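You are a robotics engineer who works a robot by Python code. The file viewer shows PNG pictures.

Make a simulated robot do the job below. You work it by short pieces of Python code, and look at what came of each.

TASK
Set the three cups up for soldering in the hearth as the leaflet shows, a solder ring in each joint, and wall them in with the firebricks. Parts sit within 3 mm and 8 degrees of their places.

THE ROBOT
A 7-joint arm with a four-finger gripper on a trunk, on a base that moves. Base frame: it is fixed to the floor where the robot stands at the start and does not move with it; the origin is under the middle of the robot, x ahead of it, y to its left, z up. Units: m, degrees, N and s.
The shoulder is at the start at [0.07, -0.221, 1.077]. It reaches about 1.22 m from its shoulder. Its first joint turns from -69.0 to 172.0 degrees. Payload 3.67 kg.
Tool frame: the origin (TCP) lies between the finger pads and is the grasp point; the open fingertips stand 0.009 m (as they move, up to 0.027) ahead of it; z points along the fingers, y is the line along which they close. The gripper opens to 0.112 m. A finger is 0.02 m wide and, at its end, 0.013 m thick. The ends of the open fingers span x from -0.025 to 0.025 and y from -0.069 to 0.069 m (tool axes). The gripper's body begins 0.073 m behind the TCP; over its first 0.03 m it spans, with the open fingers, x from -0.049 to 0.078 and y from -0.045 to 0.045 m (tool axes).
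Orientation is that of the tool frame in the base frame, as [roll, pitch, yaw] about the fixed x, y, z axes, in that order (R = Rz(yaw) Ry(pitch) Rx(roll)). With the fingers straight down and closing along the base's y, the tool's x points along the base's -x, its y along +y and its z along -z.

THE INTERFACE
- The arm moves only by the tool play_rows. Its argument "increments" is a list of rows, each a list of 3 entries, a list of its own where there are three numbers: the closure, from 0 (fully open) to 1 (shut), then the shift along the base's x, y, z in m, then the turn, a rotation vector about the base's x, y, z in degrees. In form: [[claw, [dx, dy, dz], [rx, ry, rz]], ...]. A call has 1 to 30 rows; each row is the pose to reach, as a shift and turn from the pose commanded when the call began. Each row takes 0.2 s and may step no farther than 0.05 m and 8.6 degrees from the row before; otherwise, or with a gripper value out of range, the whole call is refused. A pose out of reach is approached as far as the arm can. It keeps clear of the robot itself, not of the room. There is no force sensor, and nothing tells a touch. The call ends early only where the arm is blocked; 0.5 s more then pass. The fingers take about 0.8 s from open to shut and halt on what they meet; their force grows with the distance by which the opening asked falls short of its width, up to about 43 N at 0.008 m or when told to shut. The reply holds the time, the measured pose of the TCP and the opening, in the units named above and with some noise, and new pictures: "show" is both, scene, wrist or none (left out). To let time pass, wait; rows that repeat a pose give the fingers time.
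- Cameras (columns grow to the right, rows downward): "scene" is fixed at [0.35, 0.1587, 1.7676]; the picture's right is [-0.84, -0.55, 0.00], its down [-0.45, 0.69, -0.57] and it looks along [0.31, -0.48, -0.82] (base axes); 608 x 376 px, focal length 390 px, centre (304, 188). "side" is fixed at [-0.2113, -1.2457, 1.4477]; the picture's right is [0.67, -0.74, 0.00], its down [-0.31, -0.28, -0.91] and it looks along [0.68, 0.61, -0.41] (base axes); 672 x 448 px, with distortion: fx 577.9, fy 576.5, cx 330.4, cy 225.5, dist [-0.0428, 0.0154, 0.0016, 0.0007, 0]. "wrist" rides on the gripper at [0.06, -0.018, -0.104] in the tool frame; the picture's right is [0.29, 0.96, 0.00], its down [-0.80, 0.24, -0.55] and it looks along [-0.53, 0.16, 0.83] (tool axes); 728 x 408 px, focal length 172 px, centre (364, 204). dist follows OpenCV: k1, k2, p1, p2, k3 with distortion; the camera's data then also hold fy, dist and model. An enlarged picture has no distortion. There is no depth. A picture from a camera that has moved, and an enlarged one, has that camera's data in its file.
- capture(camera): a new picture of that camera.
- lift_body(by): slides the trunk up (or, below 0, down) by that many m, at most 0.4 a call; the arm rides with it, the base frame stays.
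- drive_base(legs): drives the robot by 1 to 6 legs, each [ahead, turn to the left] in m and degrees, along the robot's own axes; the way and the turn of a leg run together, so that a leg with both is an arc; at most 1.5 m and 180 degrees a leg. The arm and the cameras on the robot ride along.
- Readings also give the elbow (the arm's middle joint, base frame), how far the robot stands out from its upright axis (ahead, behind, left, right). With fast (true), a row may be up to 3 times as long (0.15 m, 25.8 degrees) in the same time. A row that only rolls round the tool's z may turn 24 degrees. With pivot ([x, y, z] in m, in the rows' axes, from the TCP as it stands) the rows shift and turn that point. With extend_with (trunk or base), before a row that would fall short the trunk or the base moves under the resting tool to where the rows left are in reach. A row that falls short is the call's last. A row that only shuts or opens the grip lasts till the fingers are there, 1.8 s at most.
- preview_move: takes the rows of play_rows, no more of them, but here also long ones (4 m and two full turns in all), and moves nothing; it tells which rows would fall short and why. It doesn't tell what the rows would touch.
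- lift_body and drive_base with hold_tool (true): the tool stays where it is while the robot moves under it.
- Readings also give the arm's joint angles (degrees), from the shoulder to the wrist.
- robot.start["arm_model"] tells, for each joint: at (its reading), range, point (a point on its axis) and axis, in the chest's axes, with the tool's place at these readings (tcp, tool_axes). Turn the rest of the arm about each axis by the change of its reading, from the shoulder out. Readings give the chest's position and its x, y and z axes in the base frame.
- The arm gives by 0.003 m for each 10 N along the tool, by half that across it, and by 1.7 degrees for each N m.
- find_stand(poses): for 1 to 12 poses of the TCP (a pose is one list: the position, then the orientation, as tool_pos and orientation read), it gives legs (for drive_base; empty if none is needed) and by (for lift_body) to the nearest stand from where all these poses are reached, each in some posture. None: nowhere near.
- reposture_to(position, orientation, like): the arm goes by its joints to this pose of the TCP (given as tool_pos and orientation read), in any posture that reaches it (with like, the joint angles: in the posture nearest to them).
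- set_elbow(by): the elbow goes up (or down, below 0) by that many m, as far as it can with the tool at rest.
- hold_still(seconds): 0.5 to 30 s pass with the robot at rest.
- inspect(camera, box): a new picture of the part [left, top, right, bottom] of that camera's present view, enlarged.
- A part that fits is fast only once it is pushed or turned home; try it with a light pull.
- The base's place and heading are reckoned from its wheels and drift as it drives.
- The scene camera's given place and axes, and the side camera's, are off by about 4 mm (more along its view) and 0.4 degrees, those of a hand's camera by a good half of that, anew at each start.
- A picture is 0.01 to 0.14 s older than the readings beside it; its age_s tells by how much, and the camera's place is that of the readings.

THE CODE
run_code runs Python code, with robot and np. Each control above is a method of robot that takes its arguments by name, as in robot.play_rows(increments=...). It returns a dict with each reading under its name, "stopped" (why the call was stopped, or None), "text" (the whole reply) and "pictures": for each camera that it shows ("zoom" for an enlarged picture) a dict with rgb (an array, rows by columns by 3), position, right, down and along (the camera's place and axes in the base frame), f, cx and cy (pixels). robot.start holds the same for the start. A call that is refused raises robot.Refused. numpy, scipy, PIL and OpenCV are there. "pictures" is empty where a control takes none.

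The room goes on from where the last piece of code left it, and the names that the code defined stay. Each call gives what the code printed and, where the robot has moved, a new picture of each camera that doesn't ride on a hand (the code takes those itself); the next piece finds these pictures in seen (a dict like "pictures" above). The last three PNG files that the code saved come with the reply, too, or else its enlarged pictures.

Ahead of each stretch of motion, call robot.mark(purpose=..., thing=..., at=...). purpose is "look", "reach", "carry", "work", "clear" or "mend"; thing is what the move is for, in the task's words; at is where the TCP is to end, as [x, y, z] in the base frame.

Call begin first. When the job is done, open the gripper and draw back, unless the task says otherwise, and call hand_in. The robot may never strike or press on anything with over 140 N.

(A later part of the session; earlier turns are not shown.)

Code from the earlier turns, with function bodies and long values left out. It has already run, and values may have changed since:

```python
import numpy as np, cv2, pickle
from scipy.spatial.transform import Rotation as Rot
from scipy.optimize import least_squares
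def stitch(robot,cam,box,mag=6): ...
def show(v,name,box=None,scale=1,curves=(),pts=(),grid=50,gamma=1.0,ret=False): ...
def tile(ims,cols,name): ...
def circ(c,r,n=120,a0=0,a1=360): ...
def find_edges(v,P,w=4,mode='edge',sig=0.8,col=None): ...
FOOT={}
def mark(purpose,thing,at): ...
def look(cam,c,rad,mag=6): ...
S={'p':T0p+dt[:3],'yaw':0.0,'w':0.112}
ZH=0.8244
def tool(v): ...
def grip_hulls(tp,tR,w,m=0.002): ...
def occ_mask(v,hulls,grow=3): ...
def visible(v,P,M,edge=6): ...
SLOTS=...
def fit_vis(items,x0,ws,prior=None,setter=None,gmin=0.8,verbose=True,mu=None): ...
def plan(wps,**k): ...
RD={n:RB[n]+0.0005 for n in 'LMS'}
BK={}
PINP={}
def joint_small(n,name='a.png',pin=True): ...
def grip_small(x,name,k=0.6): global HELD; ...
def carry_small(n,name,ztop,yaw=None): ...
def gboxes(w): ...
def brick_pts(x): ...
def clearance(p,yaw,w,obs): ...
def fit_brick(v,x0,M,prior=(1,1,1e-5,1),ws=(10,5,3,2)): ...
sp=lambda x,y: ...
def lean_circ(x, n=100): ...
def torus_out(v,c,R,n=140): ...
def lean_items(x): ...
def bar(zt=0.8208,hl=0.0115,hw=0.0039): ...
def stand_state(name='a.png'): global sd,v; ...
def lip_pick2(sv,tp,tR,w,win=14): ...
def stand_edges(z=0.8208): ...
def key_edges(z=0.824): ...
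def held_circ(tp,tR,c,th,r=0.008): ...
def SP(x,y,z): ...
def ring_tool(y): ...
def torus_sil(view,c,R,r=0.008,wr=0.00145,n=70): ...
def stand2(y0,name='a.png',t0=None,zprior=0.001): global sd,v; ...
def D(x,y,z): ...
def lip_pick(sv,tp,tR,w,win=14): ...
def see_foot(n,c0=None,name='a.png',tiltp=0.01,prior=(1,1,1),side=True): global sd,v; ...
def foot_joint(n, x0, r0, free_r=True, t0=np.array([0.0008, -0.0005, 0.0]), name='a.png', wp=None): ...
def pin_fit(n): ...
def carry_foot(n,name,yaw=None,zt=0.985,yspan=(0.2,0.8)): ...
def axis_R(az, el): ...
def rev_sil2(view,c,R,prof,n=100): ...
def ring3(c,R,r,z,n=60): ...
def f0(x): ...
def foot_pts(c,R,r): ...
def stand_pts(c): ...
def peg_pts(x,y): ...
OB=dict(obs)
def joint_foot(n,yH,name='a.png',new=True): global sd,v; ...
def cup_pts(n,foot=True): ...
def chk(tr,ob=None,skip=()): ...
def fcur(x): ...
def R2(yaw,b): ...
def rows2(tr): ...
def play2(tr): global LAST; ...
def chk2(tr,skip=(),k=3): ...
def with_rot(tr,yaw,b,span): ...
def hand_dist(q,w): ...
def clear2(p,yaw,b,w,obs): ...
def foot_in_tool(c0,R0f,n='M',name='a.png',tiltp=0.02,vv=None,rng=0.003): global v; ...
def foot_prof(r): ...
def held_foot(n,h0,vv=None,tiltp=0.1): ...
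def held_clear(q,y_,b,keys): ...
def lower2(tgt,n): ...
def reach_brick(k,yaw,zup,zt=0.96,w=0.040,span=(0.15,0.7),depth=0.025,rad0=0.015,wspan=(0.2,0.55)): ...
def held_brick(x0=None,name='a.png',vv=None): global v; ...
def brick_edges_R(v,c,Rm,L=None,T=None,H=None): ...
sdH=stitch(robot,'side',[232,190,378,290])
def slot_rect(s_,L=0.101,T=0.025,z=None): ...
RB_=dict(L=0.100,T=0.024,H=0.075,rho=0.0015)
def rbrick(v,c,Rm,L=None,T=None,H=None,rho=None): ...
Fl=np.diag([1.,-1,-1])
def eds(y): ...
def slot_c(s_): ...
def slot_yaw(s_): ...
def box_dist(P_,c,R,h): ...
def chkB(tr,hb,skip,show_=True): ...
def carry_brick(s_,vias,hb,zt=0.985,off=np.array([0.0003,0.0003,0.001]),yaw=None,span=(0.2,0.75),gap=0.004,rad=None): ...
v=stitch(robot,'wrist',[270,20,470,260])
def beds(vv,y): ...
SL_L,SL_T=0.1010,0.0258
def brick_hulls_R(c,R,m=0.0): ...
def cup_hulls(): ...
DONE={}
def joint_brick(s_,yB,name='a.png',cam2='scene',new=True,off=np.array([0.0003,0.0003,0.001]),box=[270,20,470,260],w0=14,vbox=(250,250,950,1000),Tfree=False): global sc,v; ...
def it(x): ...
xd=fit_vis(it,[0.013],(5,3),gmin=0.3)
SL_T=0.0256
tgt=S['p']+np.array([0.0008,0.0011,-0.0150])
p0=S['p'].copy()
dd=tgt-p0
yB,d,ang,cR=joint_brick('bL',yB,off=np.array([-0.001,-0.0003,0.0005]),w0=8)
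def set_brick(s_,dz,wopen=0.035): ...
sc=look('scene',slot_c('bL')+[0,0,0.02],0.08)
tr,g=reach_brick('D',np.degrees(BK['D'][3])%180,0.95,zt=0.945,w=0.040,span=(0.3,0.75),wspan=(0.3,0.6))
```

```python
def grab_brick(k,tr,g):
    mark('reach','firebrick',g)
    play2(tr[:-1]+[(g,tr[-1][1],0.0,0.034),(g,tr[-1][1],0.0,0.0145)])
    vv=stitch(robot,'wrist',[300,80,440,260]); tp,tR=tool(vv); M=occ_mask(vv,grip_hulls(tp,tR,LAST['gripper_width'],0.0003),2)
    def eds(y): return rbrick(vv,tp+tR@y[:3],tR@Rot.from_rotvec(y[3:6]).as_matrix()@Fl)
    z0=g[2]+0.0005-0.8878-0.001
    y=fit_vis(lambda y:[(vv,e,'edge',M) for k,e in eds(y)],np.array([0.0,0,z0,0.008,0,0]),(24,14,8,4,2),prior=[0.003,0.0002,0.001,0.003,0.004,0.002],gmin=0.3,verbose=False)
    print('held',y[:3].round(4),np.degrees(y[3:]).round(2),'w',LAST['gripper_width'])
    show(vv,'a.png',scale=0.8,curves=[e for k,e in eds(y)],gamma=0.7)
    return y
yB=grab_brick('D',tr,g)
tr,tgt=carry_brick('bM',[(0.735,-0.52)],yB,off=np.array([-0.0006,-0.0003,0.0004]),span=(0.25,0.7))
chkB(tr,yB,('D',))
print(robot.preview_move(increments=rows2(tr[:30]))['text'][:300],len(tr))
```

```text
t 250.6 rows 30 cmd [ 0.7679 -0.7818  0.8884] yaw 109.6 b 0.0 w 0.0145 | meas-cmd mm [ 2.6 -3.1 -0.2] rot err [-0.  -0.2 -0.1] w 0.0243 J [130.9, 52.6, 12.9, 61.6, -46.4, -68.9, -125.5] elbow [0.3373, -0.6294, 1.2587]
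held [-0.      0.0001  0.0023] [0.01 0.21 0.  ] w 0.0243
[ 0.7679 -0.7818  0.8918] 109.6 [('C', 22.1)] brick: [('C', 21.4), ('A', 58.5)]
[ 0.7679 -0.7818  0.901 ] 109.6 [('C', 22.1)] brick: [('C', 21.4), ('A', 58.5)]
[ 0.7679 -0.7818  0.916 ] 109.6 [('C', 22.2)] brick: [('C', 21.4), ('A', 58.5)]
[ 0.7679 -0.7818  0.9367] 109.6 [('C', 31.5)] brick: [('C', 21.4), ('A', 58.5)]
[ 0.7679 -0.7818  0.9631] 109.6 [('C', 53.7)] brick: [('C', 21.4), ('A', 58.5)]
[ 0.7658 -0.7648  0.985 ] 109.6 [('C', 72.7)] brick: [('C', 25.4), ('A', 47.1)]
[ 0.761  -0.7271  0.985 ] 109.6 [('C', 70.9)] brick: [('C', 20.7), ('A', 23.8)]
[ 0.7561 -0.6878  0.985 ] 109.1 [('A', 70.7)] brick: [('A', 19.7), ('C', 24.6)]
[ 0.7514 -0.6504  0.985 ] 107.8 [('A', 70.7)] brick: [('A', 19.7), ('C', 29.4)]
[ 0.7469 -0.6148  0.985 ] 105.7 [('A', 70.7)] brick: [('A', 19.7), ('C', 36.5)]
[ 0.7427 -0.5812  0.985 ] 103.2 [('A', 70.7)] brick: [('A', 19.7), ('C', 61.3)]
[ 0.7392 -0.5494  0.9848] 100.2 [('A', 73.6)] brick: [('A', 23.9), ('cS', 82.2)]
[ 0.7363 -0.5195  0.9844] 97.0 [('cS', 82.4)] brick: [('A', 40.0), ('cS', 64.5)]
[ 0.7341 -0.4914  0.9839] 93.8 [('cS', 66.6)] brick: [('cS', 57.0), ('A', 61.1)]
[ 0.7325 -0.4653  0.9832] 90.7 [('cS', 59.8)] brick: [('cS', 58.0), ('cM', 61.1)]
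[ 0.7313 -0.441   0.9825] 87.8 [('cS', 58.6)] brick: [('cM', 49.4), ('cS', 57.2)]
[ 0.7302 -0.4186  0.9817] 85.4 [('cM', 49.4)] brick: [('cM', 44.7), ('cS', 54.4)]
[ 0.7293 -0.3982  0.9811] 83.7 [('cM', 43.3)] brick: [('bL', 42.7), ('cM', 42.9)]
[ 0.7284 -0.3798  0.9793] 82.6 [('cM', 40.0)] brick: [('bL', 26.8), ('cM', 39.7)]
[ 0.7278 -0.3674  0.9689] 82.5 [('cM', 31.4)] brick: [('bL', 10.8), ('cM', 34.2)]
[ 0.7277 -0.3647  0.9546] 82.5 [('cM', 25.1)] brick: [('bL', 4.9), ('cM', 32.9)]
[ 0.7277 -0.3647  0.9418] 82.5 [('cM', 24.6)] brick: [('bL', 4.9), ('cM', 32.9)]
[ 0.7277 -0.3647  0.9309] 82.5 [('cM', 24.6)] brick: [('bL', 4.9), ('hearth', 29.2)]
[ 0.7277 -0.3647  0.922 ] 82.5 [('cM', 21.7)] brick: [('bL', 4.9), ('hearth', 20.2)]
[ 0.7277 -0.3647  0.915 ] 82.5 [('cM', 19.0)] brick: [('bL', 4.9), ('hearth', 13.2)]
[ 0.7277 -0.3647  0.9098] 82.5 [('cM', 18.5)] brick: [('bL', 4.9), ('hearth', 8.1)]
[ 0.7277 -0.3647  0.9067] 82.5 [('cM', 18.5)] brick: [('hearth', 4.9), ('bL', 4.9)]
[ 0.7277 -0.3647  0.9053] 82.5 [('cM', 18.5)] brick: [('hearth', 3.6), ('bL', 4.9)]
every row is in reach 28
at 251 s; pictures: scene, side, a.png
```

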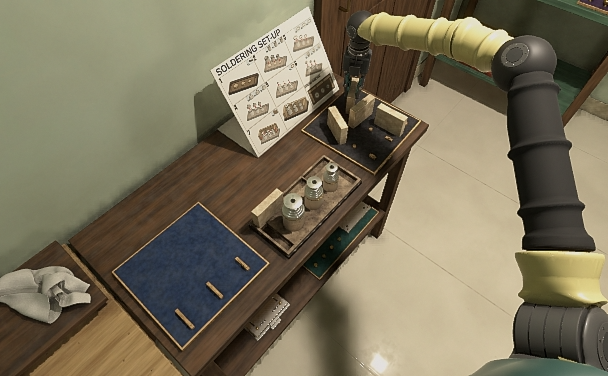

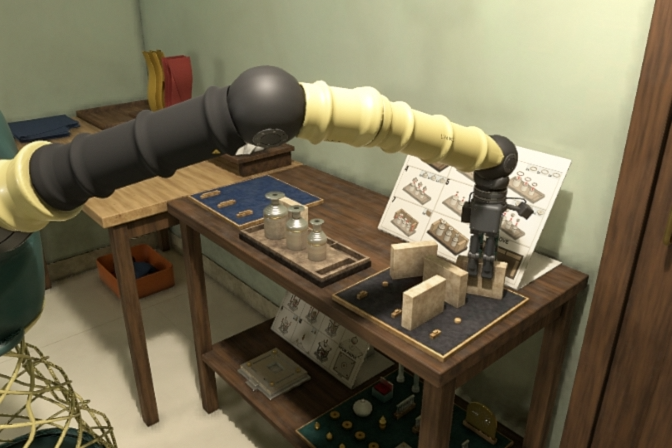

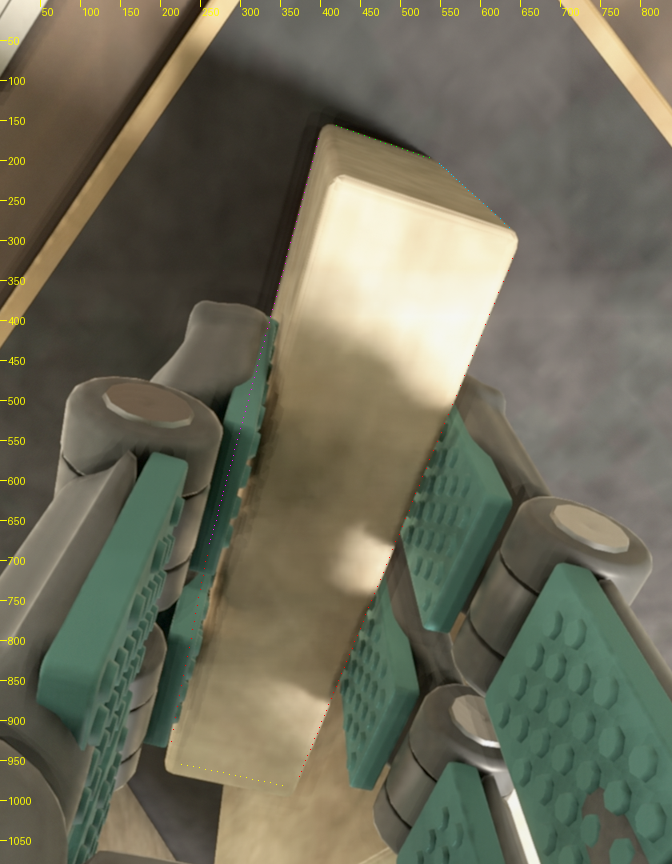

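```python
def carry_brick(s_,vias,hb,zt=0.985,off=np.array([-0.0006,-0.0003,0.0004]),yaw=None,span=(0.2,0.75),gap=0.004,rad=None,bias=(0,0)):
    yw=slot_yaw(s_) if yaw is None else yaw
    tgt=slot_c(s_)+[0,0,gap]-R2(yw,0)@(hb[:3]+Rot.from_rotvec(hb[3:6]).as_matrix()@[0,0,0.075])-off
    wps=[np.r_[S['p'][:2],zt]]+[np.r_[a,zt] for a in vias]+[np.r_[tgt[:2]+bias,zt-0.005],tgt]
    tr=plan(wps,rad=rad or [0.018]+[0.07]*len(vias)+[0.025],v0=0.006,v1=0.002)
    return with_rot(tr,yw,0.0,span),tgt
yB=np.array([-0.0003,0,0.001,0.004,0.002,0])
tr,tgt=carry_brick('bM',[(0.735,-0.52)],yB,span=(0.25,0.7),bias=(0,-0.005))
mark('carry','firebrick',tgt-[0,0,0.0195])
play2(tr); OB.pop('D')
yB,d,ang,cR=joint_brick('bM',yB,off=np.array([-0.0006,-0.0003,0.0004]))
```

```text
t 256.5 rows 28 cmd [ 0.7272 -0.3648  0.904 ] yaw 82.5 b 0.0 w 0.0145 | meas-cmd mm [-0.  -0.6  0.4] rot err [-0.1  0.3  0.1] w 0.024 J [143.9, 30.1, 10.2, 103.7, -42.1, -49.0, -61.6] elbow [0.369, -0.4773, 1.4231]
slot - brick bottom mm: world [ 0.45 -0.14 -4.79] along/across [-0.08 -0.46] yaw err 0.22 lean along/across [ 0.12 -0.36] held [ 0.0001 -0.0002  0.001 ] [-0.22  0.19 -0.  ] tool-cmd [-0.4  0.2  1.2] dT 0.0
at 257 s; pictures: scene, side, a.png
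```

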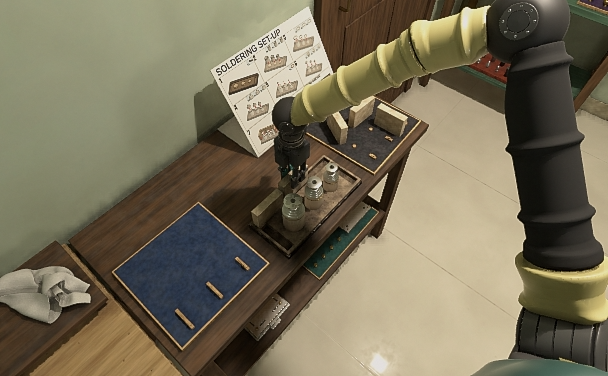

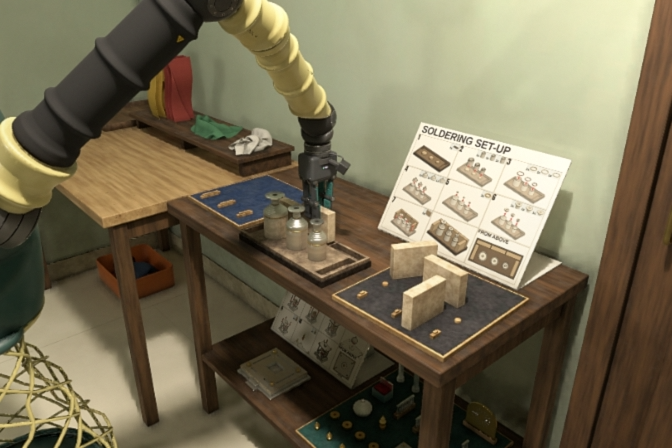

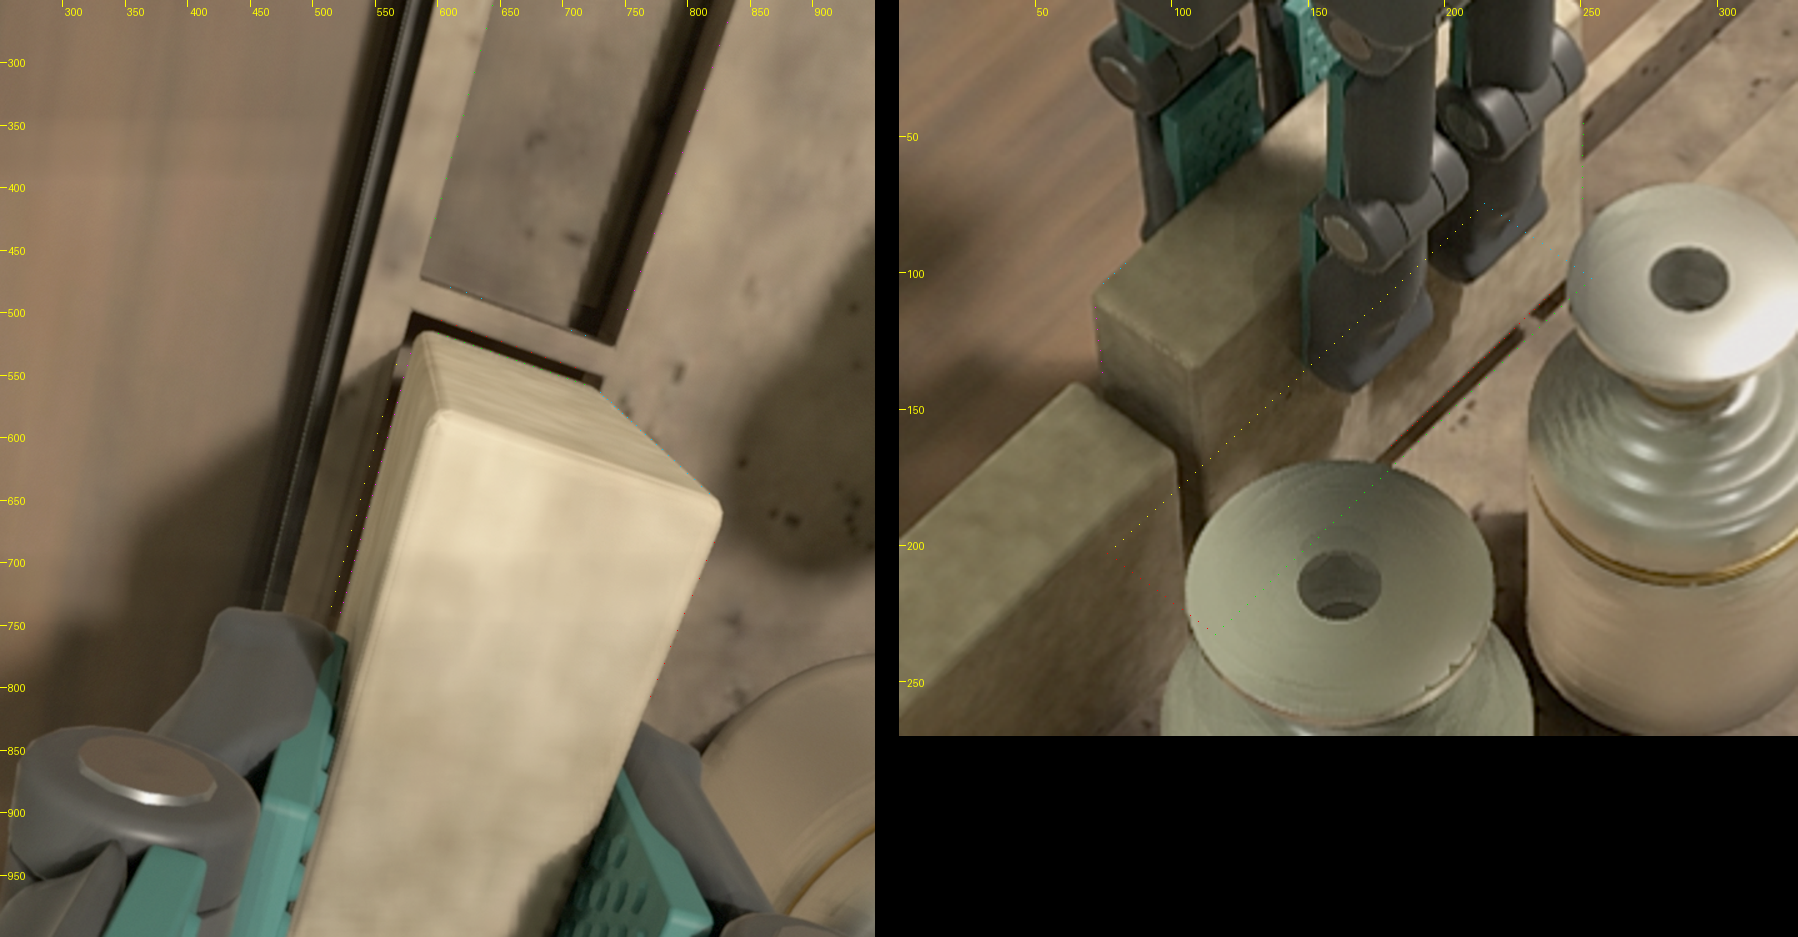

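```python
def insert_brick(s_,dxy,gap):
    p0=S['p'].copy(); dd=np.r_[dxy,-(gap+0.0152)]
    mark('carry','firebrick',p0+dd)
    play2([(p0+dd*np.array([a,a,b]),S['yaw'],0.0,S['w']) for a,b in ((0.7,0.04),(1,0.11),(1,0.20),(1,0.31),(1,0.47),(1,0.66),(1,0.84),(1,0.96),(1,1))])
insert_brick('bM',np.array([0.0003,-0.0003]),0.0048)
yB,d,ang,cR=joint_brick('bM',yB,off=np.array([-0.0005,0.0002,0.0008]),w0=8)
```

```text
t 258.5 rows 9 cmd [ 0.7275 -0.3651  0.884 ] yaw 82.5 b 0.0 w 0.0145 | meas-cmd mm [ 0.4 -1.1  1. ] rot err [-0.1  0.3  0.1] w 0.024 J [142.4, 29.9, 9.9, 103.9, -42.6, -47.2, -61.3] elbow [0.373, -0.4745, 1.4145]
slot - brick bottom mm: world [-0.07  0.8  16.03] along/across [0.78 0.17] yaw err 0.11 lean along/across [ 0.32 -0.31] held [ 0.0001 -0.0001  0.0014] [-0.17  0.22 -0.01] tool-cmd [-0.2 -0.2  0.8] dT 0.0
at 259 s; pictures: scene, side, a.png
```

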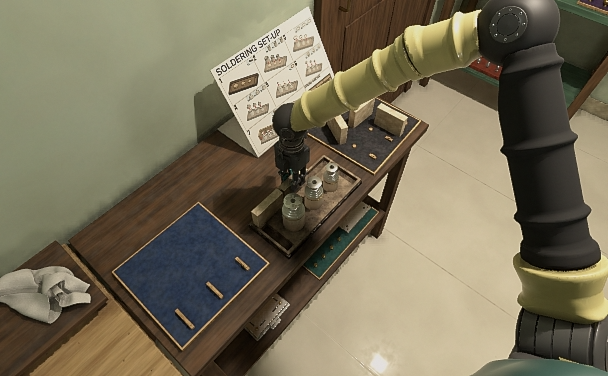

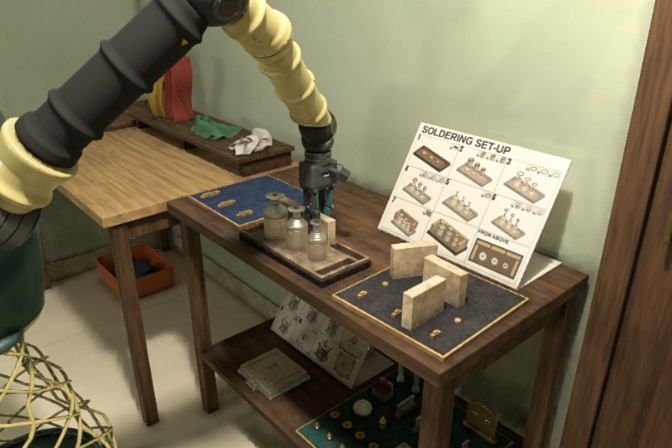

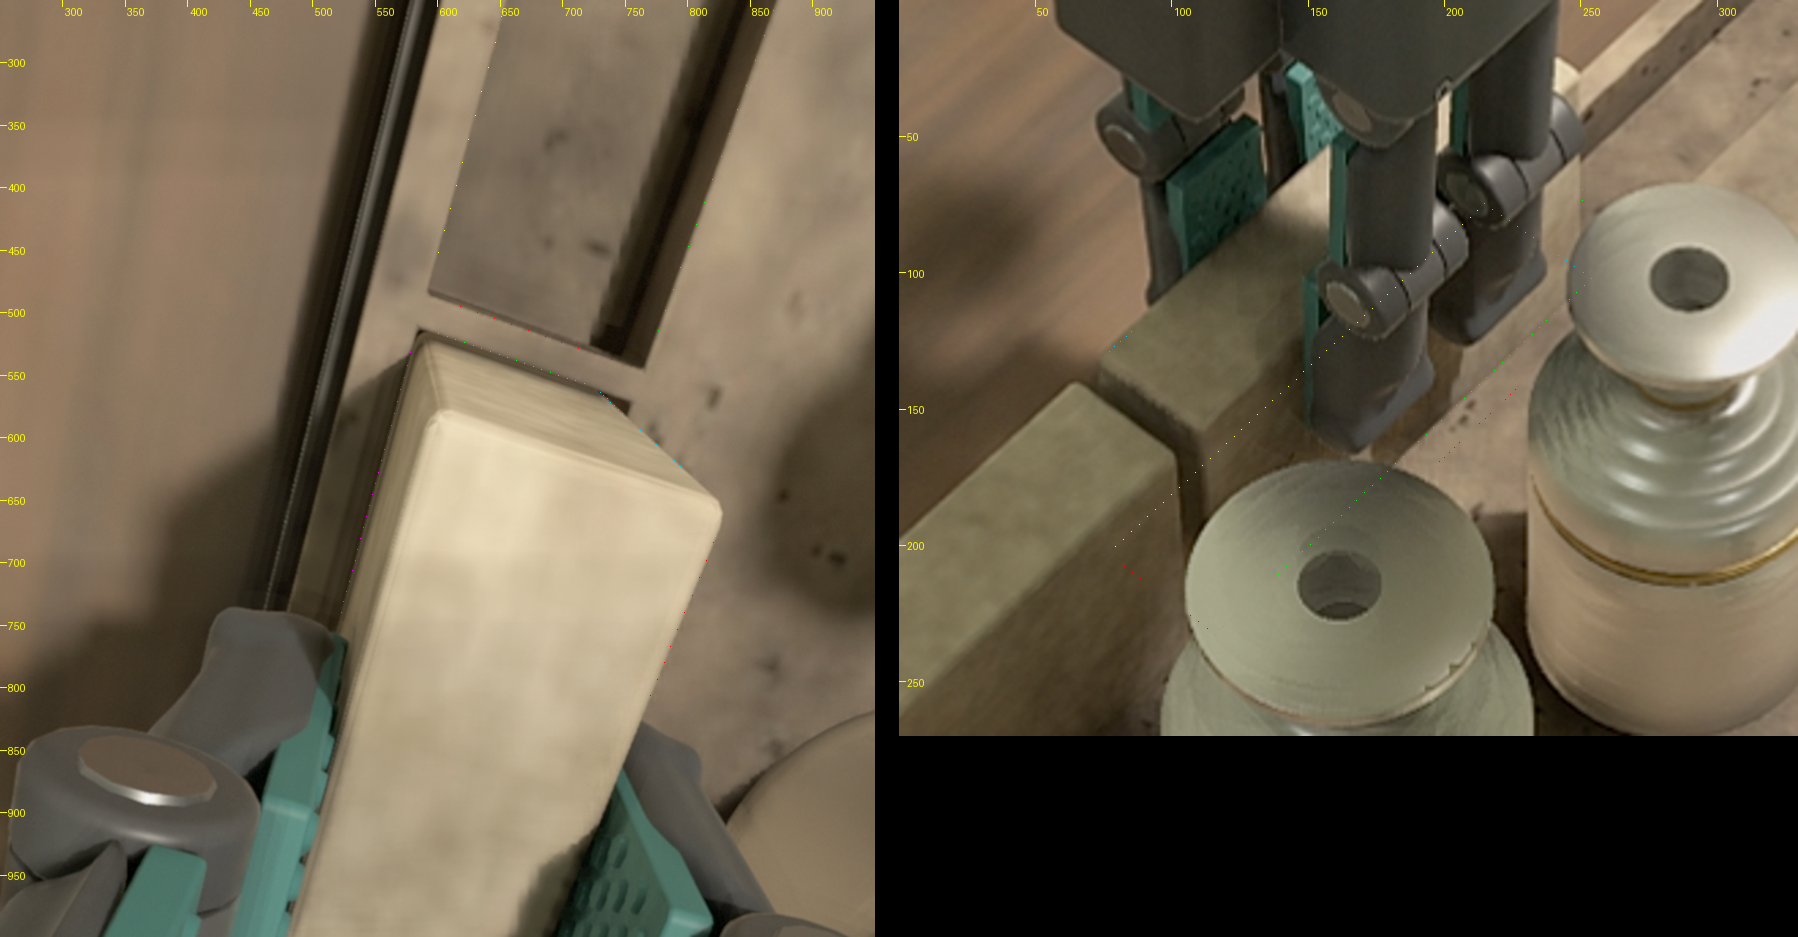

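```python
def release_brick(s_,wopen=0.035):
    mark('clear','firebrick',S['p']+[0,0,0.06])
    play2([(S['p'].copy(),S['yaw'],0.0,wopen)])
    DONE[s_]=(slot_c(s_)+[0,0,0.075-0.0155],Rot.from_euler('z',slot_yaw(s_),degrees=True).as_matrix())
    OB[s_]=brick_pts(np.r_[DONE[s_][0],np.radians(slot_yaw(s_))])
def worst(tr,skip=()):
    o={}
    for q,y_,b,w_ in tr:
        for k,c in clear2(q,y_,b,w_,{k:OB[k] for k in OB if k not in skip}).items(): o[k]=min(o.get(k,1e9),c)
    return {k:c for k,c in o.items() if c<30}
release_brick('bM')
tr,g=reach_brick('C',np.degrees(BK['C'][3])%180,0.95,zt=0.945,w=0.039,span=(0.3,0.75),wspan=(0.3,0.6))
wv=worst(tr); print(wv,len(tr)); assert min(wv.values())>5
assert 'every row is in reach' in robot.preview_move(increments=rows2(tr[:30]))['text']
yB=grab_brick('C',tr,g)
tr,tgt=carry_brick('bR',[],yB,span=(0.25,0.7),bias=(0,-0.005),off=np.array([-0.0004,0,0.0008]))
chkB(tr,yB,('C',))
```

```text
t 259.1 rows 1 cmd [ 0.7275 -0.3651  0.884 ] yaw 82.5 b 0.0 w 0.0350 | meas-cmd mm [-0.3 -0.4  1. ] rot err [-0.1  0.3  0.1] w 0.0343 J [142.3, 29.9, 9.9, 103.9, -42.6, -47.1, -61.3] elbow [0.373, -0.4745, 1.4145]
{'C': 7.6, 'E': 9.9, 'cS': 29.0, 'cM': 13.0, 'bM': 5.5} 25
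t 264.7 rows 26 cmd [ 0.7065 -0.735   0.8884] yaw 78.2 b 0.0 w 0.0145 | meas-cmd mm [ 1.3 -0.   0. ] rot err [ 0.2 -0.  -0. ] w 0.0242 J [144.6, 51.7, -0.8, 78.8, -45.9, -61.3, -88.8] elbow [0.2856, -0.631, 1.3194]
held [0.0009 0.0001 0.0024] [-0.06  0.24  0.  ] w 0.0242
[ 0.7065 -0.735   0.8917] 78.2 [('E', 17.4)] brick: [('E', 30.2), ('A', 40.0)]
[ 0.7065 -0.735   0.9008] 78.2 [('E', 17.4)] brick: [('E', 30.2), ('A', 40.0)]
[ 0.7065 -0.735   0.9155] 78.2 [('E', 17.5)] brick: [('E', 30.2), ('A', 40.0)]
[ 0.7065 -0.735   0.936 ] 78.2 [('E', 27.9)] brick: [('E', 30.2), ('A', 40.0)]
[ 0.7065 -0.735   0.9621] 78.2 [('E', 51.0)] brick: [('E', 30.2), ('A', 40.0)]
[ 0.7069 -0.719   0.9846] 78.2 [('E', 72.6)] brick: [('A', 33.0), ('E', 34.0)]
[ 0.7079 -0.6855  0.9841] 78.3 [('A', 71.3)] brick: [('A', 18.8), ('E', 34.4)]
[ 0.7088 -0.6538  0.9835] 78.6 [('A', 69.1)] brick: [('A', 18.2), ('E', 53.7)]
[ 0.7097 -0.6241  0.9829] 79.0 [('A', 68.6)] brick: [('A', 17.6), ('E', 79.4)]
[ 0.7104 -0.5962  0.9824] 79.5 [('A', 68.0)] brick: [('A', 17.1), ('hearth', 82.3)]
[ 0.7112 -0.5703  0.9819] 80.1 [('A', 67.9)] brick: [('A', 16.6), ('hearth', 80.1)]
[ 0.7119 -0.5462  0.9814] 80.7 [('A', 72.5)] brick: [('A', 16.1), ('cS', 69.7)]
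[ 0.7125 -0.5241  0.981 ] 81.3 [('cS', 69.6)] brick: [('A', 27.5), ('cS', 56.6)]
[ 0.7131 -0.5038  0.9806] 81.7 [('cS', 57.7)] brick: [('bM', 45.1), ('A', 45.4)]
[ 0.7136 -0.4857  0.9784] 82.1 [('cS', 49.1)] brick: [('bM', 28.5), ('cS', 45.6)]
[ 0.7139 -0.4739  0.9675] 82.4 [('cS', 39.0)] brick: [('bM', 12.8), ('cS', 40.4)]
[ 0.714  -0.4709  0.9534] 82.5 [('cS', 31.4)] brick: [('bM', 8.1), ('cS', 37.6)]
[ 0.714  -0.47    0.9408] 82.5 [('cS', 29.3)] brick: [('bM', 7.3), ('cS', 37.5)]
[ 0.714  -0.4693  0.9301] 82.5 [('cS', 29.2)] brick: [('bM', 6.6), ('hearth', 28.3)]
[ 0.714  -0.4687  0.9212] 82.5 [('cS', 29.2)] brick: [('bM', 6.0), ('hearth', 19.5)]
[ 0.714  -0.4683  0.9143] 82.5 [('cS', 25.7)] brick: [('bM', 5.6), ('hearth', 12.6)]
[ 0.714  -0.4679  0.9093] 82.5 [('cS', 23.8)] brick: [('bM', 5.2), ('hearth', 7.6)]
[ 0.714  -0.4677  0.9062] 82.5 [('cS', 23.1)] brick: [('hearth', 4.4), ('bM', 5.0)]
[ 0.714  -0.4676  0.905 ] 82.5 [('cS', 22.9)] brick: [('hearth', 3.2), ('bM', 4.9)]
at 265 s; pictures: scene, side, a.png
```

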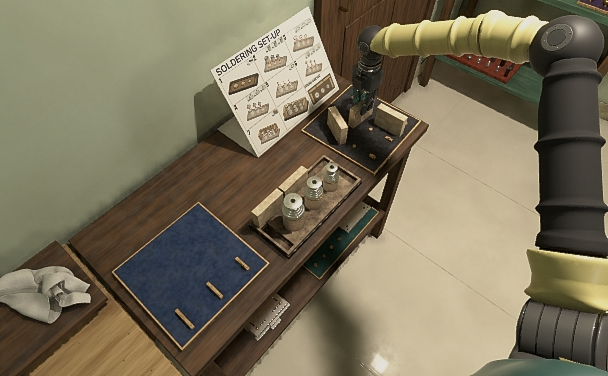

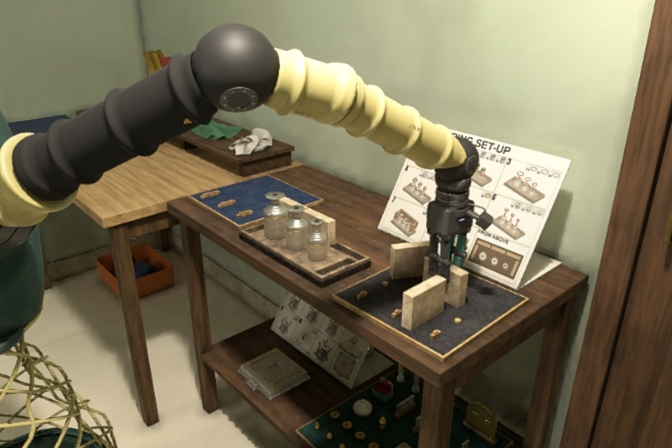

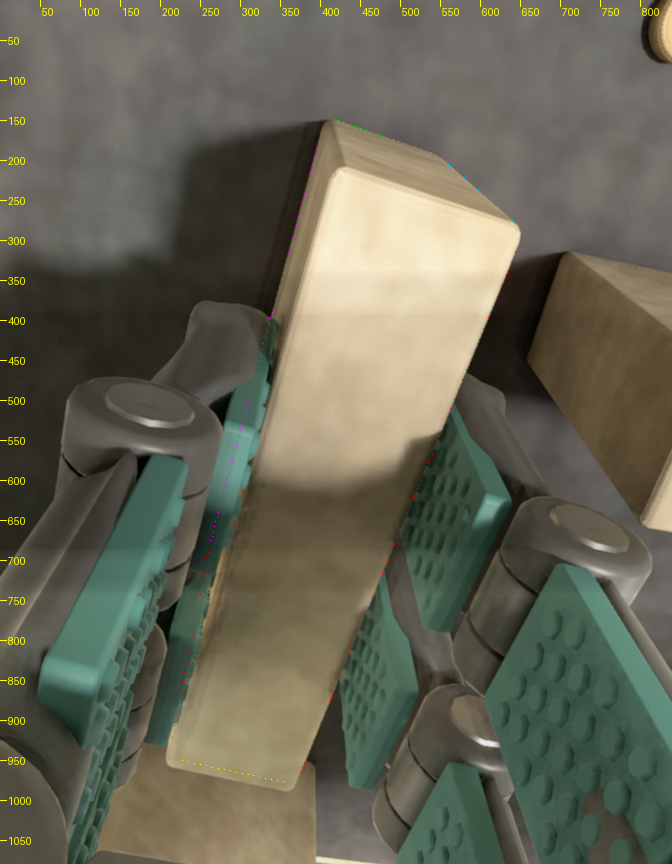

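```python
yB=np.array([0.001,0,0.0012,-0.002,0.003,0])
tr,tgt=carry_brick('bR',[],yB,span=(0.25,0.7),bias=(0,-0.005),off=np.array([-0.0004,0.0002,0.0008]),zt=0.987)
mark('carry','firebrick',tgt-[0,0,0.0195])
play2(tr); OB.pop('C')
yB,d,ang,cR=joint_brick('bR',yB,off=np.array([-0.0004,0.0002,0.0008]),cam2='side')
```

```text
t 269.8 rows 24 cmd [ 0.7139 -0.4678  0.9038] yaw 82.5 b 0.0 w 0.0145 | meas-cmd mm [ 0.6 -0.3  1.2] rot err [ 0.2 -0.1 -0.1] w 0.0242 J [146.8, 37.3, 4.9, 101.3, -44.9, -51.4, -68.8] elbow [0.3287, -0.5345, 1.4056]
slot - brick bottom mm: world [-0.69 -1.01 -4.33] along/across [-1.09  0.55] yaw err 0.14 lean along/across [ 0.03 -0.17] held [ 0.0009 -0.0002  0.0013] [-0.28  0.26 -0.05] tool-cmd [0.1 1.  1.2] dT 0.0
at 270 s; pictures: scene, side, a.png
```

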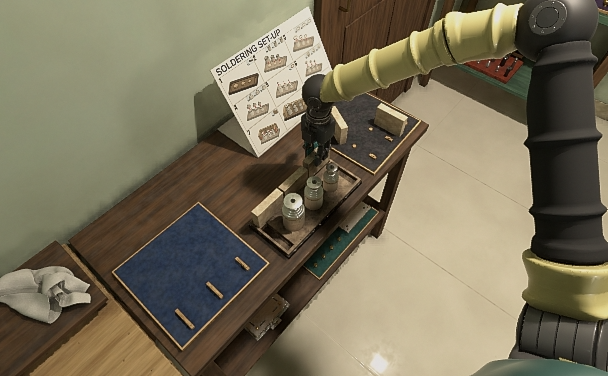

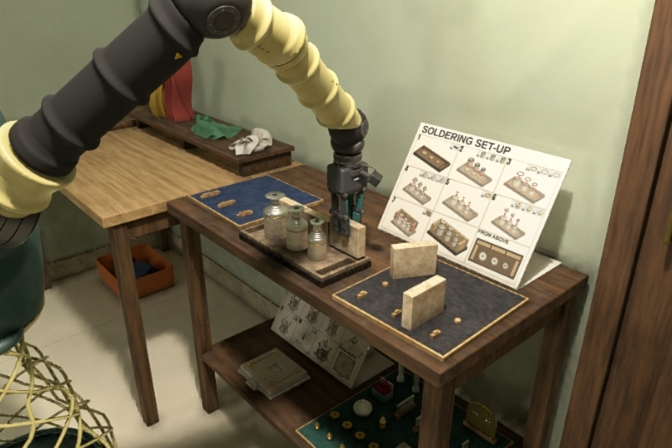

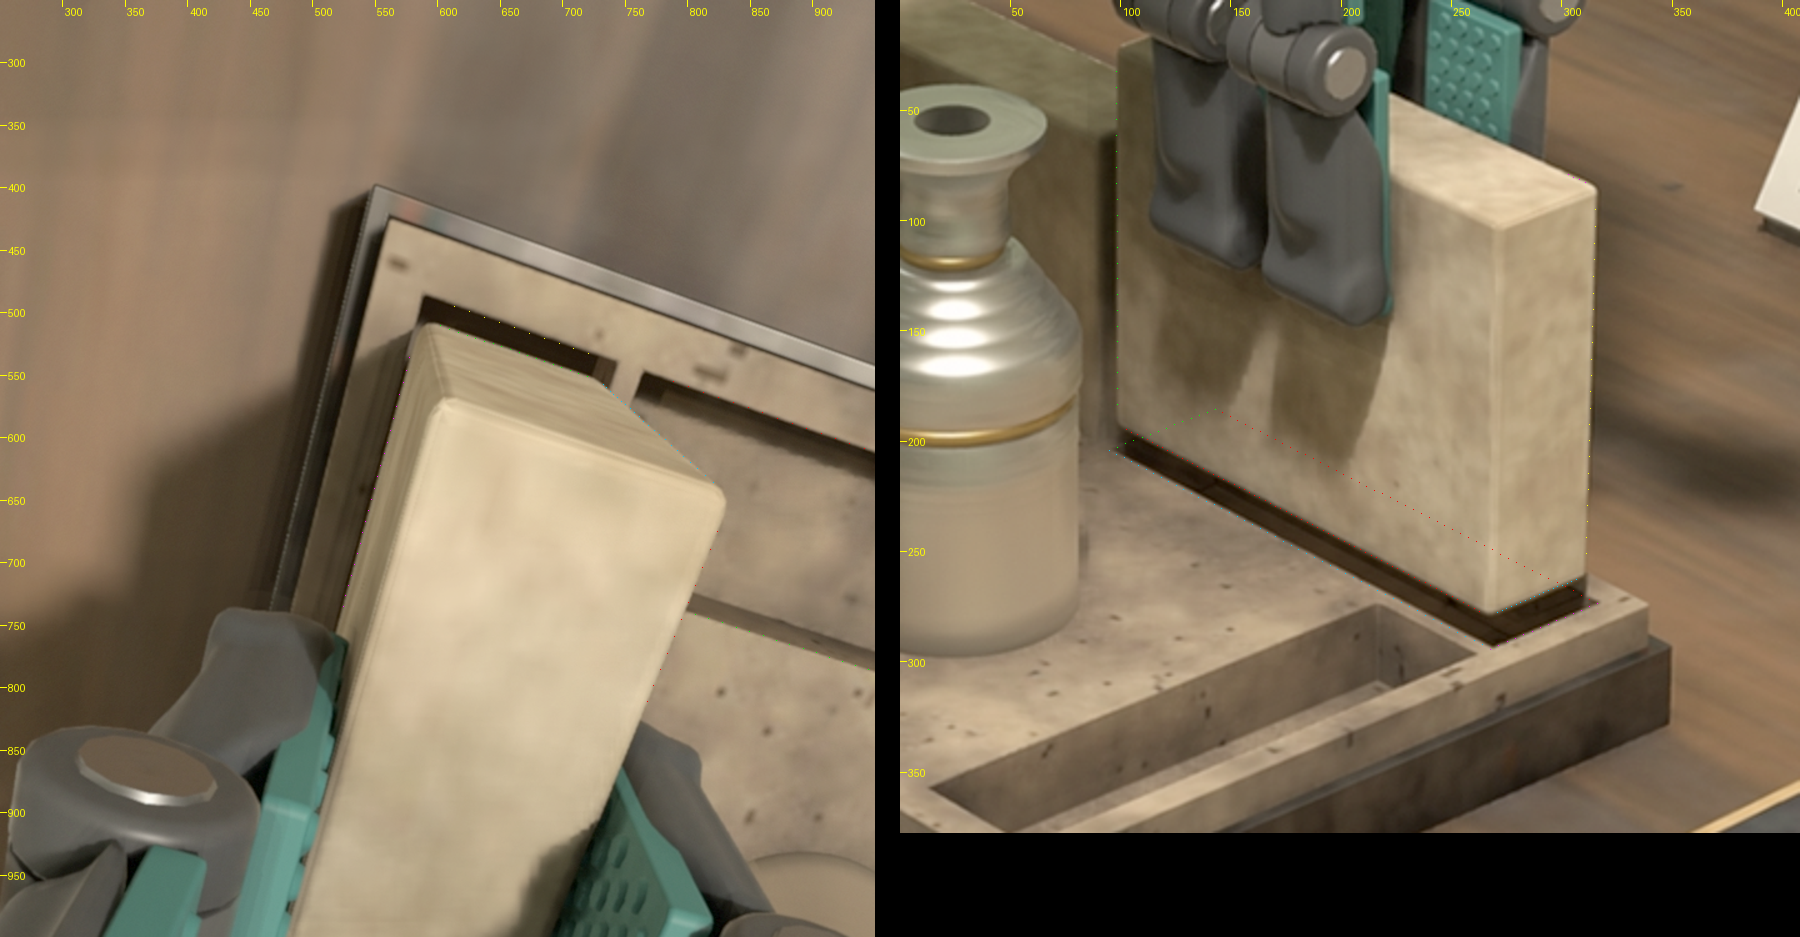

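```python
insert_brick('bR',np.array([-0.0006,-0.0009]),0.0043)
yB,d,ang,cR=joint_brick('bR',yB,off=np.array([0.0,0.0006,0.001]),w0=8,cam2='side')
```

```text
t 271.9 rows 9 cmd [ 0.7133 -0.4687  0.8843] yaw 82.5 b 0.0 w 0.0145 | meas-cmd mm [1.  0.8 0.2] rot err [ 0.2 -0.1 -0.1] w 0.0242 J [145.4, 37.4, 4.5, 101.5, -45.4, -49.6, -68.5] elbow [0.3368, -0.5331, 1.3967]
slot - brick bottom mm: world [ 0.46  0.71 13.87] along/across [ 0.76 -0.36] yaw err -0.02 lean along/across [0.04 0.06] held [ 0.0009 -0.     -0.0001] [-0.08  0.28 -0.01] tool-cmd [-0.5  0.1  1.2] dT 0.0
at 272 s; pictures: scene, side, a.png
```

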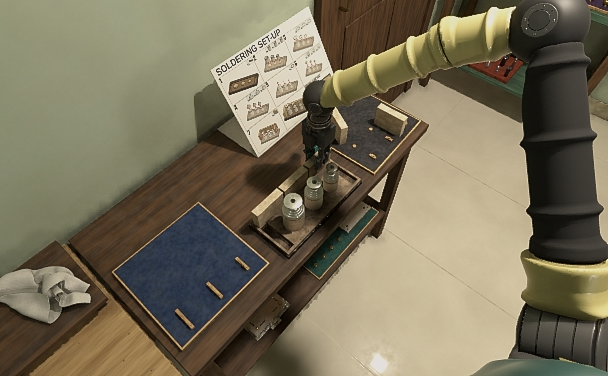

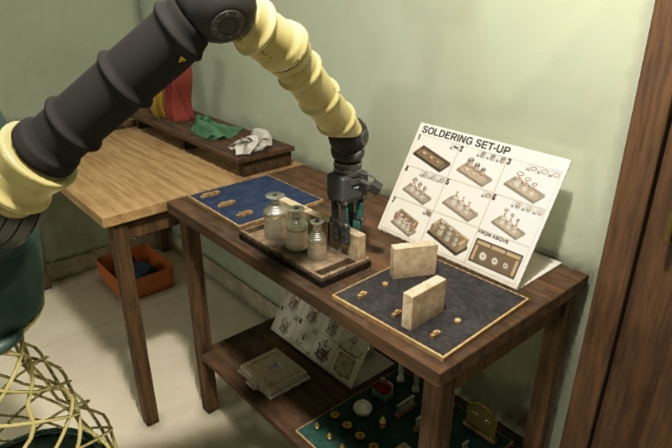

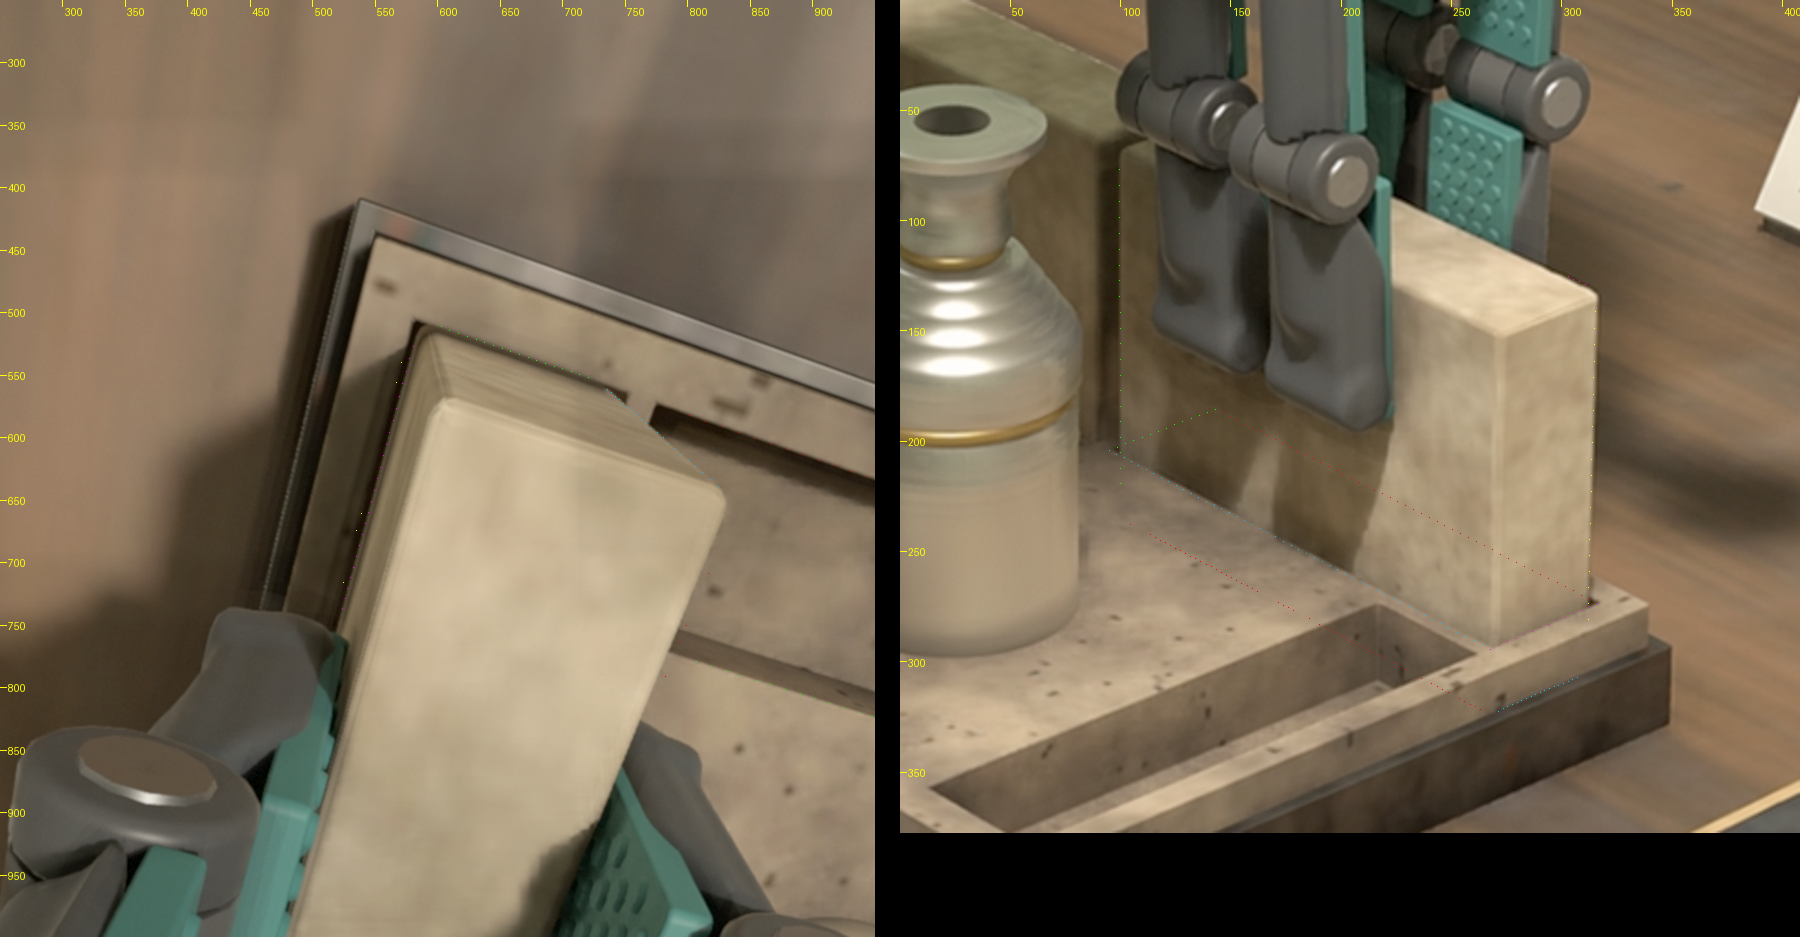

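```python
release_brick('bR')
for dep in (0.025,0.020,0.016):
  for ox in (0,0.004):
    for w in (0.024,0.029):
        p=slot_c('sL')+[0,0,0.075-0.0155-dep+0.026]+R2(slot_yaw('sL'),0)[:,0]*(-ox)
        cl=[clear2(p+[0,0,dz],slot_yaw('sL'),0,w,{j:OB[j] for j in ('cL','bL')}) for dz in np.arange(0,0.07,0.005)]
        print(dep,ox,w,{j:min(c[j] for c in cl) for j in ('cL','bL')})
tr,g=reach_brick('E',np.degrees(BK['E'][3]),0.955,zt=0.945,w=0.040,span=(0.17,0.8),wspan=(0.3,0.6),depth=0.020)
chk2(tr)
print(robot.preview_move(increments=rows2(tr[:30]))['text'][:300],len(tr))
```

```text
t 272.4 rows 1 cmd [ 0.7133 -0.4687  0.8843] yaw 82.5 b 0.0 w 0.0350 | meas-cmd mm [1.4 0.3 0.7] rot err [ 0.2 -0.1 -0.1] w 0.0343 J [145.4, 37.5, 4.6, 101.4, -45.4, -49.7, -68.7] elbow [0.3361, -0.5356, 1.3989]
0.025 0 0.024 {'cL': 5.3, 'bL': 30.3}
0.025 0 0.029 {'cL': 4.0, 'bL': 30.3}
0.025 0.004 0.024 {'cL': 5.3, 'bL': 26.3}
0.025 0.004 0.029 {'cL': 4.0, 'bL': 26.3}
0.02 0 0.024 {'cL': 5.8, 'bL': 30.3}
0.02 0 0.029 {'cL': 4.2, 'bL': 30.3}
0.02 0.004 0.024 {'cL': 5.8, 'bL': 26.3}
0.02 0.004 0.029 {'cL': 4.2, 'bL': 26.3}
0.016 0 0.024 {'cL': 6.1, 'bL': 30.3}
0.016 0 0.029 {'cL': 4.4, 'bL': 30.3}
0.016 0.004 0.024 {'cL': 6.1, 'bL': 26.3}
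0.016 0.004 0.029 {'cL': 4.4, 'bL': 26.3}
[ 0.7133 -0.4687  0.8882] 82.5 0.0 0.035 [('bR', 6.0), ('cS', 16.8), ('bM', 30.8)]
[ 0.7133 -0.4687  0.8989] 82.5 0.0 0.035 [('bR', 6.0), ('cS', 16.8), ('bM', 30.8)]
[ 0.7133 -0.4687  0.9163] 82.5 0.0 0.035 [('bR', 8.5), ('cS', 21.5), ('bM', 31.4)]
[ 0.7133 -0.4687  0.9406] 82.4 0.0 0.035 [('cS', 23.0), ('bR', 30.8), ('bM', 43.1)]
[ 0.7055 -0.4897  0.9543] 81.0 0.0 0.035 [('cS', 26.6), ('bR', 43.9), ('bM', 68.4)]
[ 0.6935 -0.5216  0.9531] 77.5 0.0 0.035 [('bR', 42.8), ('cS', 44.0), ('A', 60.2)]
[ 0.6822 -0.5518  0.952 ] 72.1 0.0 0.035 [('A', 39.7), ('bR', 44.5), ('cS', 68.2)]
[ 0.6716 -0.5801  0.951 ] 65.3 0.0 0.04 [('A', 36.8), ('bR', 61.1), ('cS', 91.8)]
[ 0.6617 -0.6067  0.9501] 57.4 0.0 0.04 [('A', 35.8), ('bR', 80.0), ('st1', 101.7)]
[ 0.6525 -0.6314  0.9492] 48.8 0.0 0.04 [('A', 37.7), ('E', 78.7), ('bR', 98.4)]
[ 0.6439 -0.6543  0.9484] 39.7 0.0 0.04 [('A', 53.7), ('E', 56.7), ('st1', 101.4)]
[ 0.636  -0.6754  0.9476] 30.6 0.0 0.04 [('E', 40.5), ('A', 64.9), ('peg', 101.5)]
[ 0.6288 -0.6947  0.947 ] 21.8 0.0 0.04 [('E', 33.0), ('A', 74.3), ('st2', 98.5)]
[ 0.6223 -0.7122  0.9463] 13.7 0.0 0.04 [('E', 32.2), ('A', 86.0), ('st2', 96.1)]
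[ 0.6164 -0.7278  0.9454] 6.5 0.0 0.04 [('E', 31.2), ('st2', 95.0), ('A', 99.0)]
[ 0.6117 -0.7405  0.9399] 0.7 0.0 0.04 [('E', 25.7), ('st2', 89.5), ('st3', 92.5)]
[ 0.6091 -0.7475  0.9296] -3.5 0.0 0.04 [('E', 16.4), ('st2', 79.4), ('st3', 81.2)]
[ 0.6083 -0.7496  0.919 ] -5.6 0.0 0.04 [('E', 9.7), ('st2', 68.9), ('st3', 70.5)]
[ 0.6082 -0.7498  0.91  ] -5.8 0.0 0.04 [('E', 8.5), ('st2', 59.9), ('st3', 61.8)]
[ 0.6082 -0.7498  0.9029] -5.8 0.0 0.04 [('E', 8.5), ('st2', 52.9), ('st3', 55.0)]
[ 0.6082 -0.7498  0.8978] -5.8 0.0 0.04 [('E', 8.5), ('st2', 47.8), ('st3', 50.1)]
[ 0.6082 -0.7498  0.8946] -5.8 0.0 0.04 [('E', 8.5), ('st2', 44.7), ('st3', 47.1)]
[ 0.6082 -0.7498  0.8934] -5.8 0.0 0.04 [('E', 8.5), ('st2', 43.4), ('st3', 46.0)]
every row is in reach 23
at 272 s; pictures: scene, side
```

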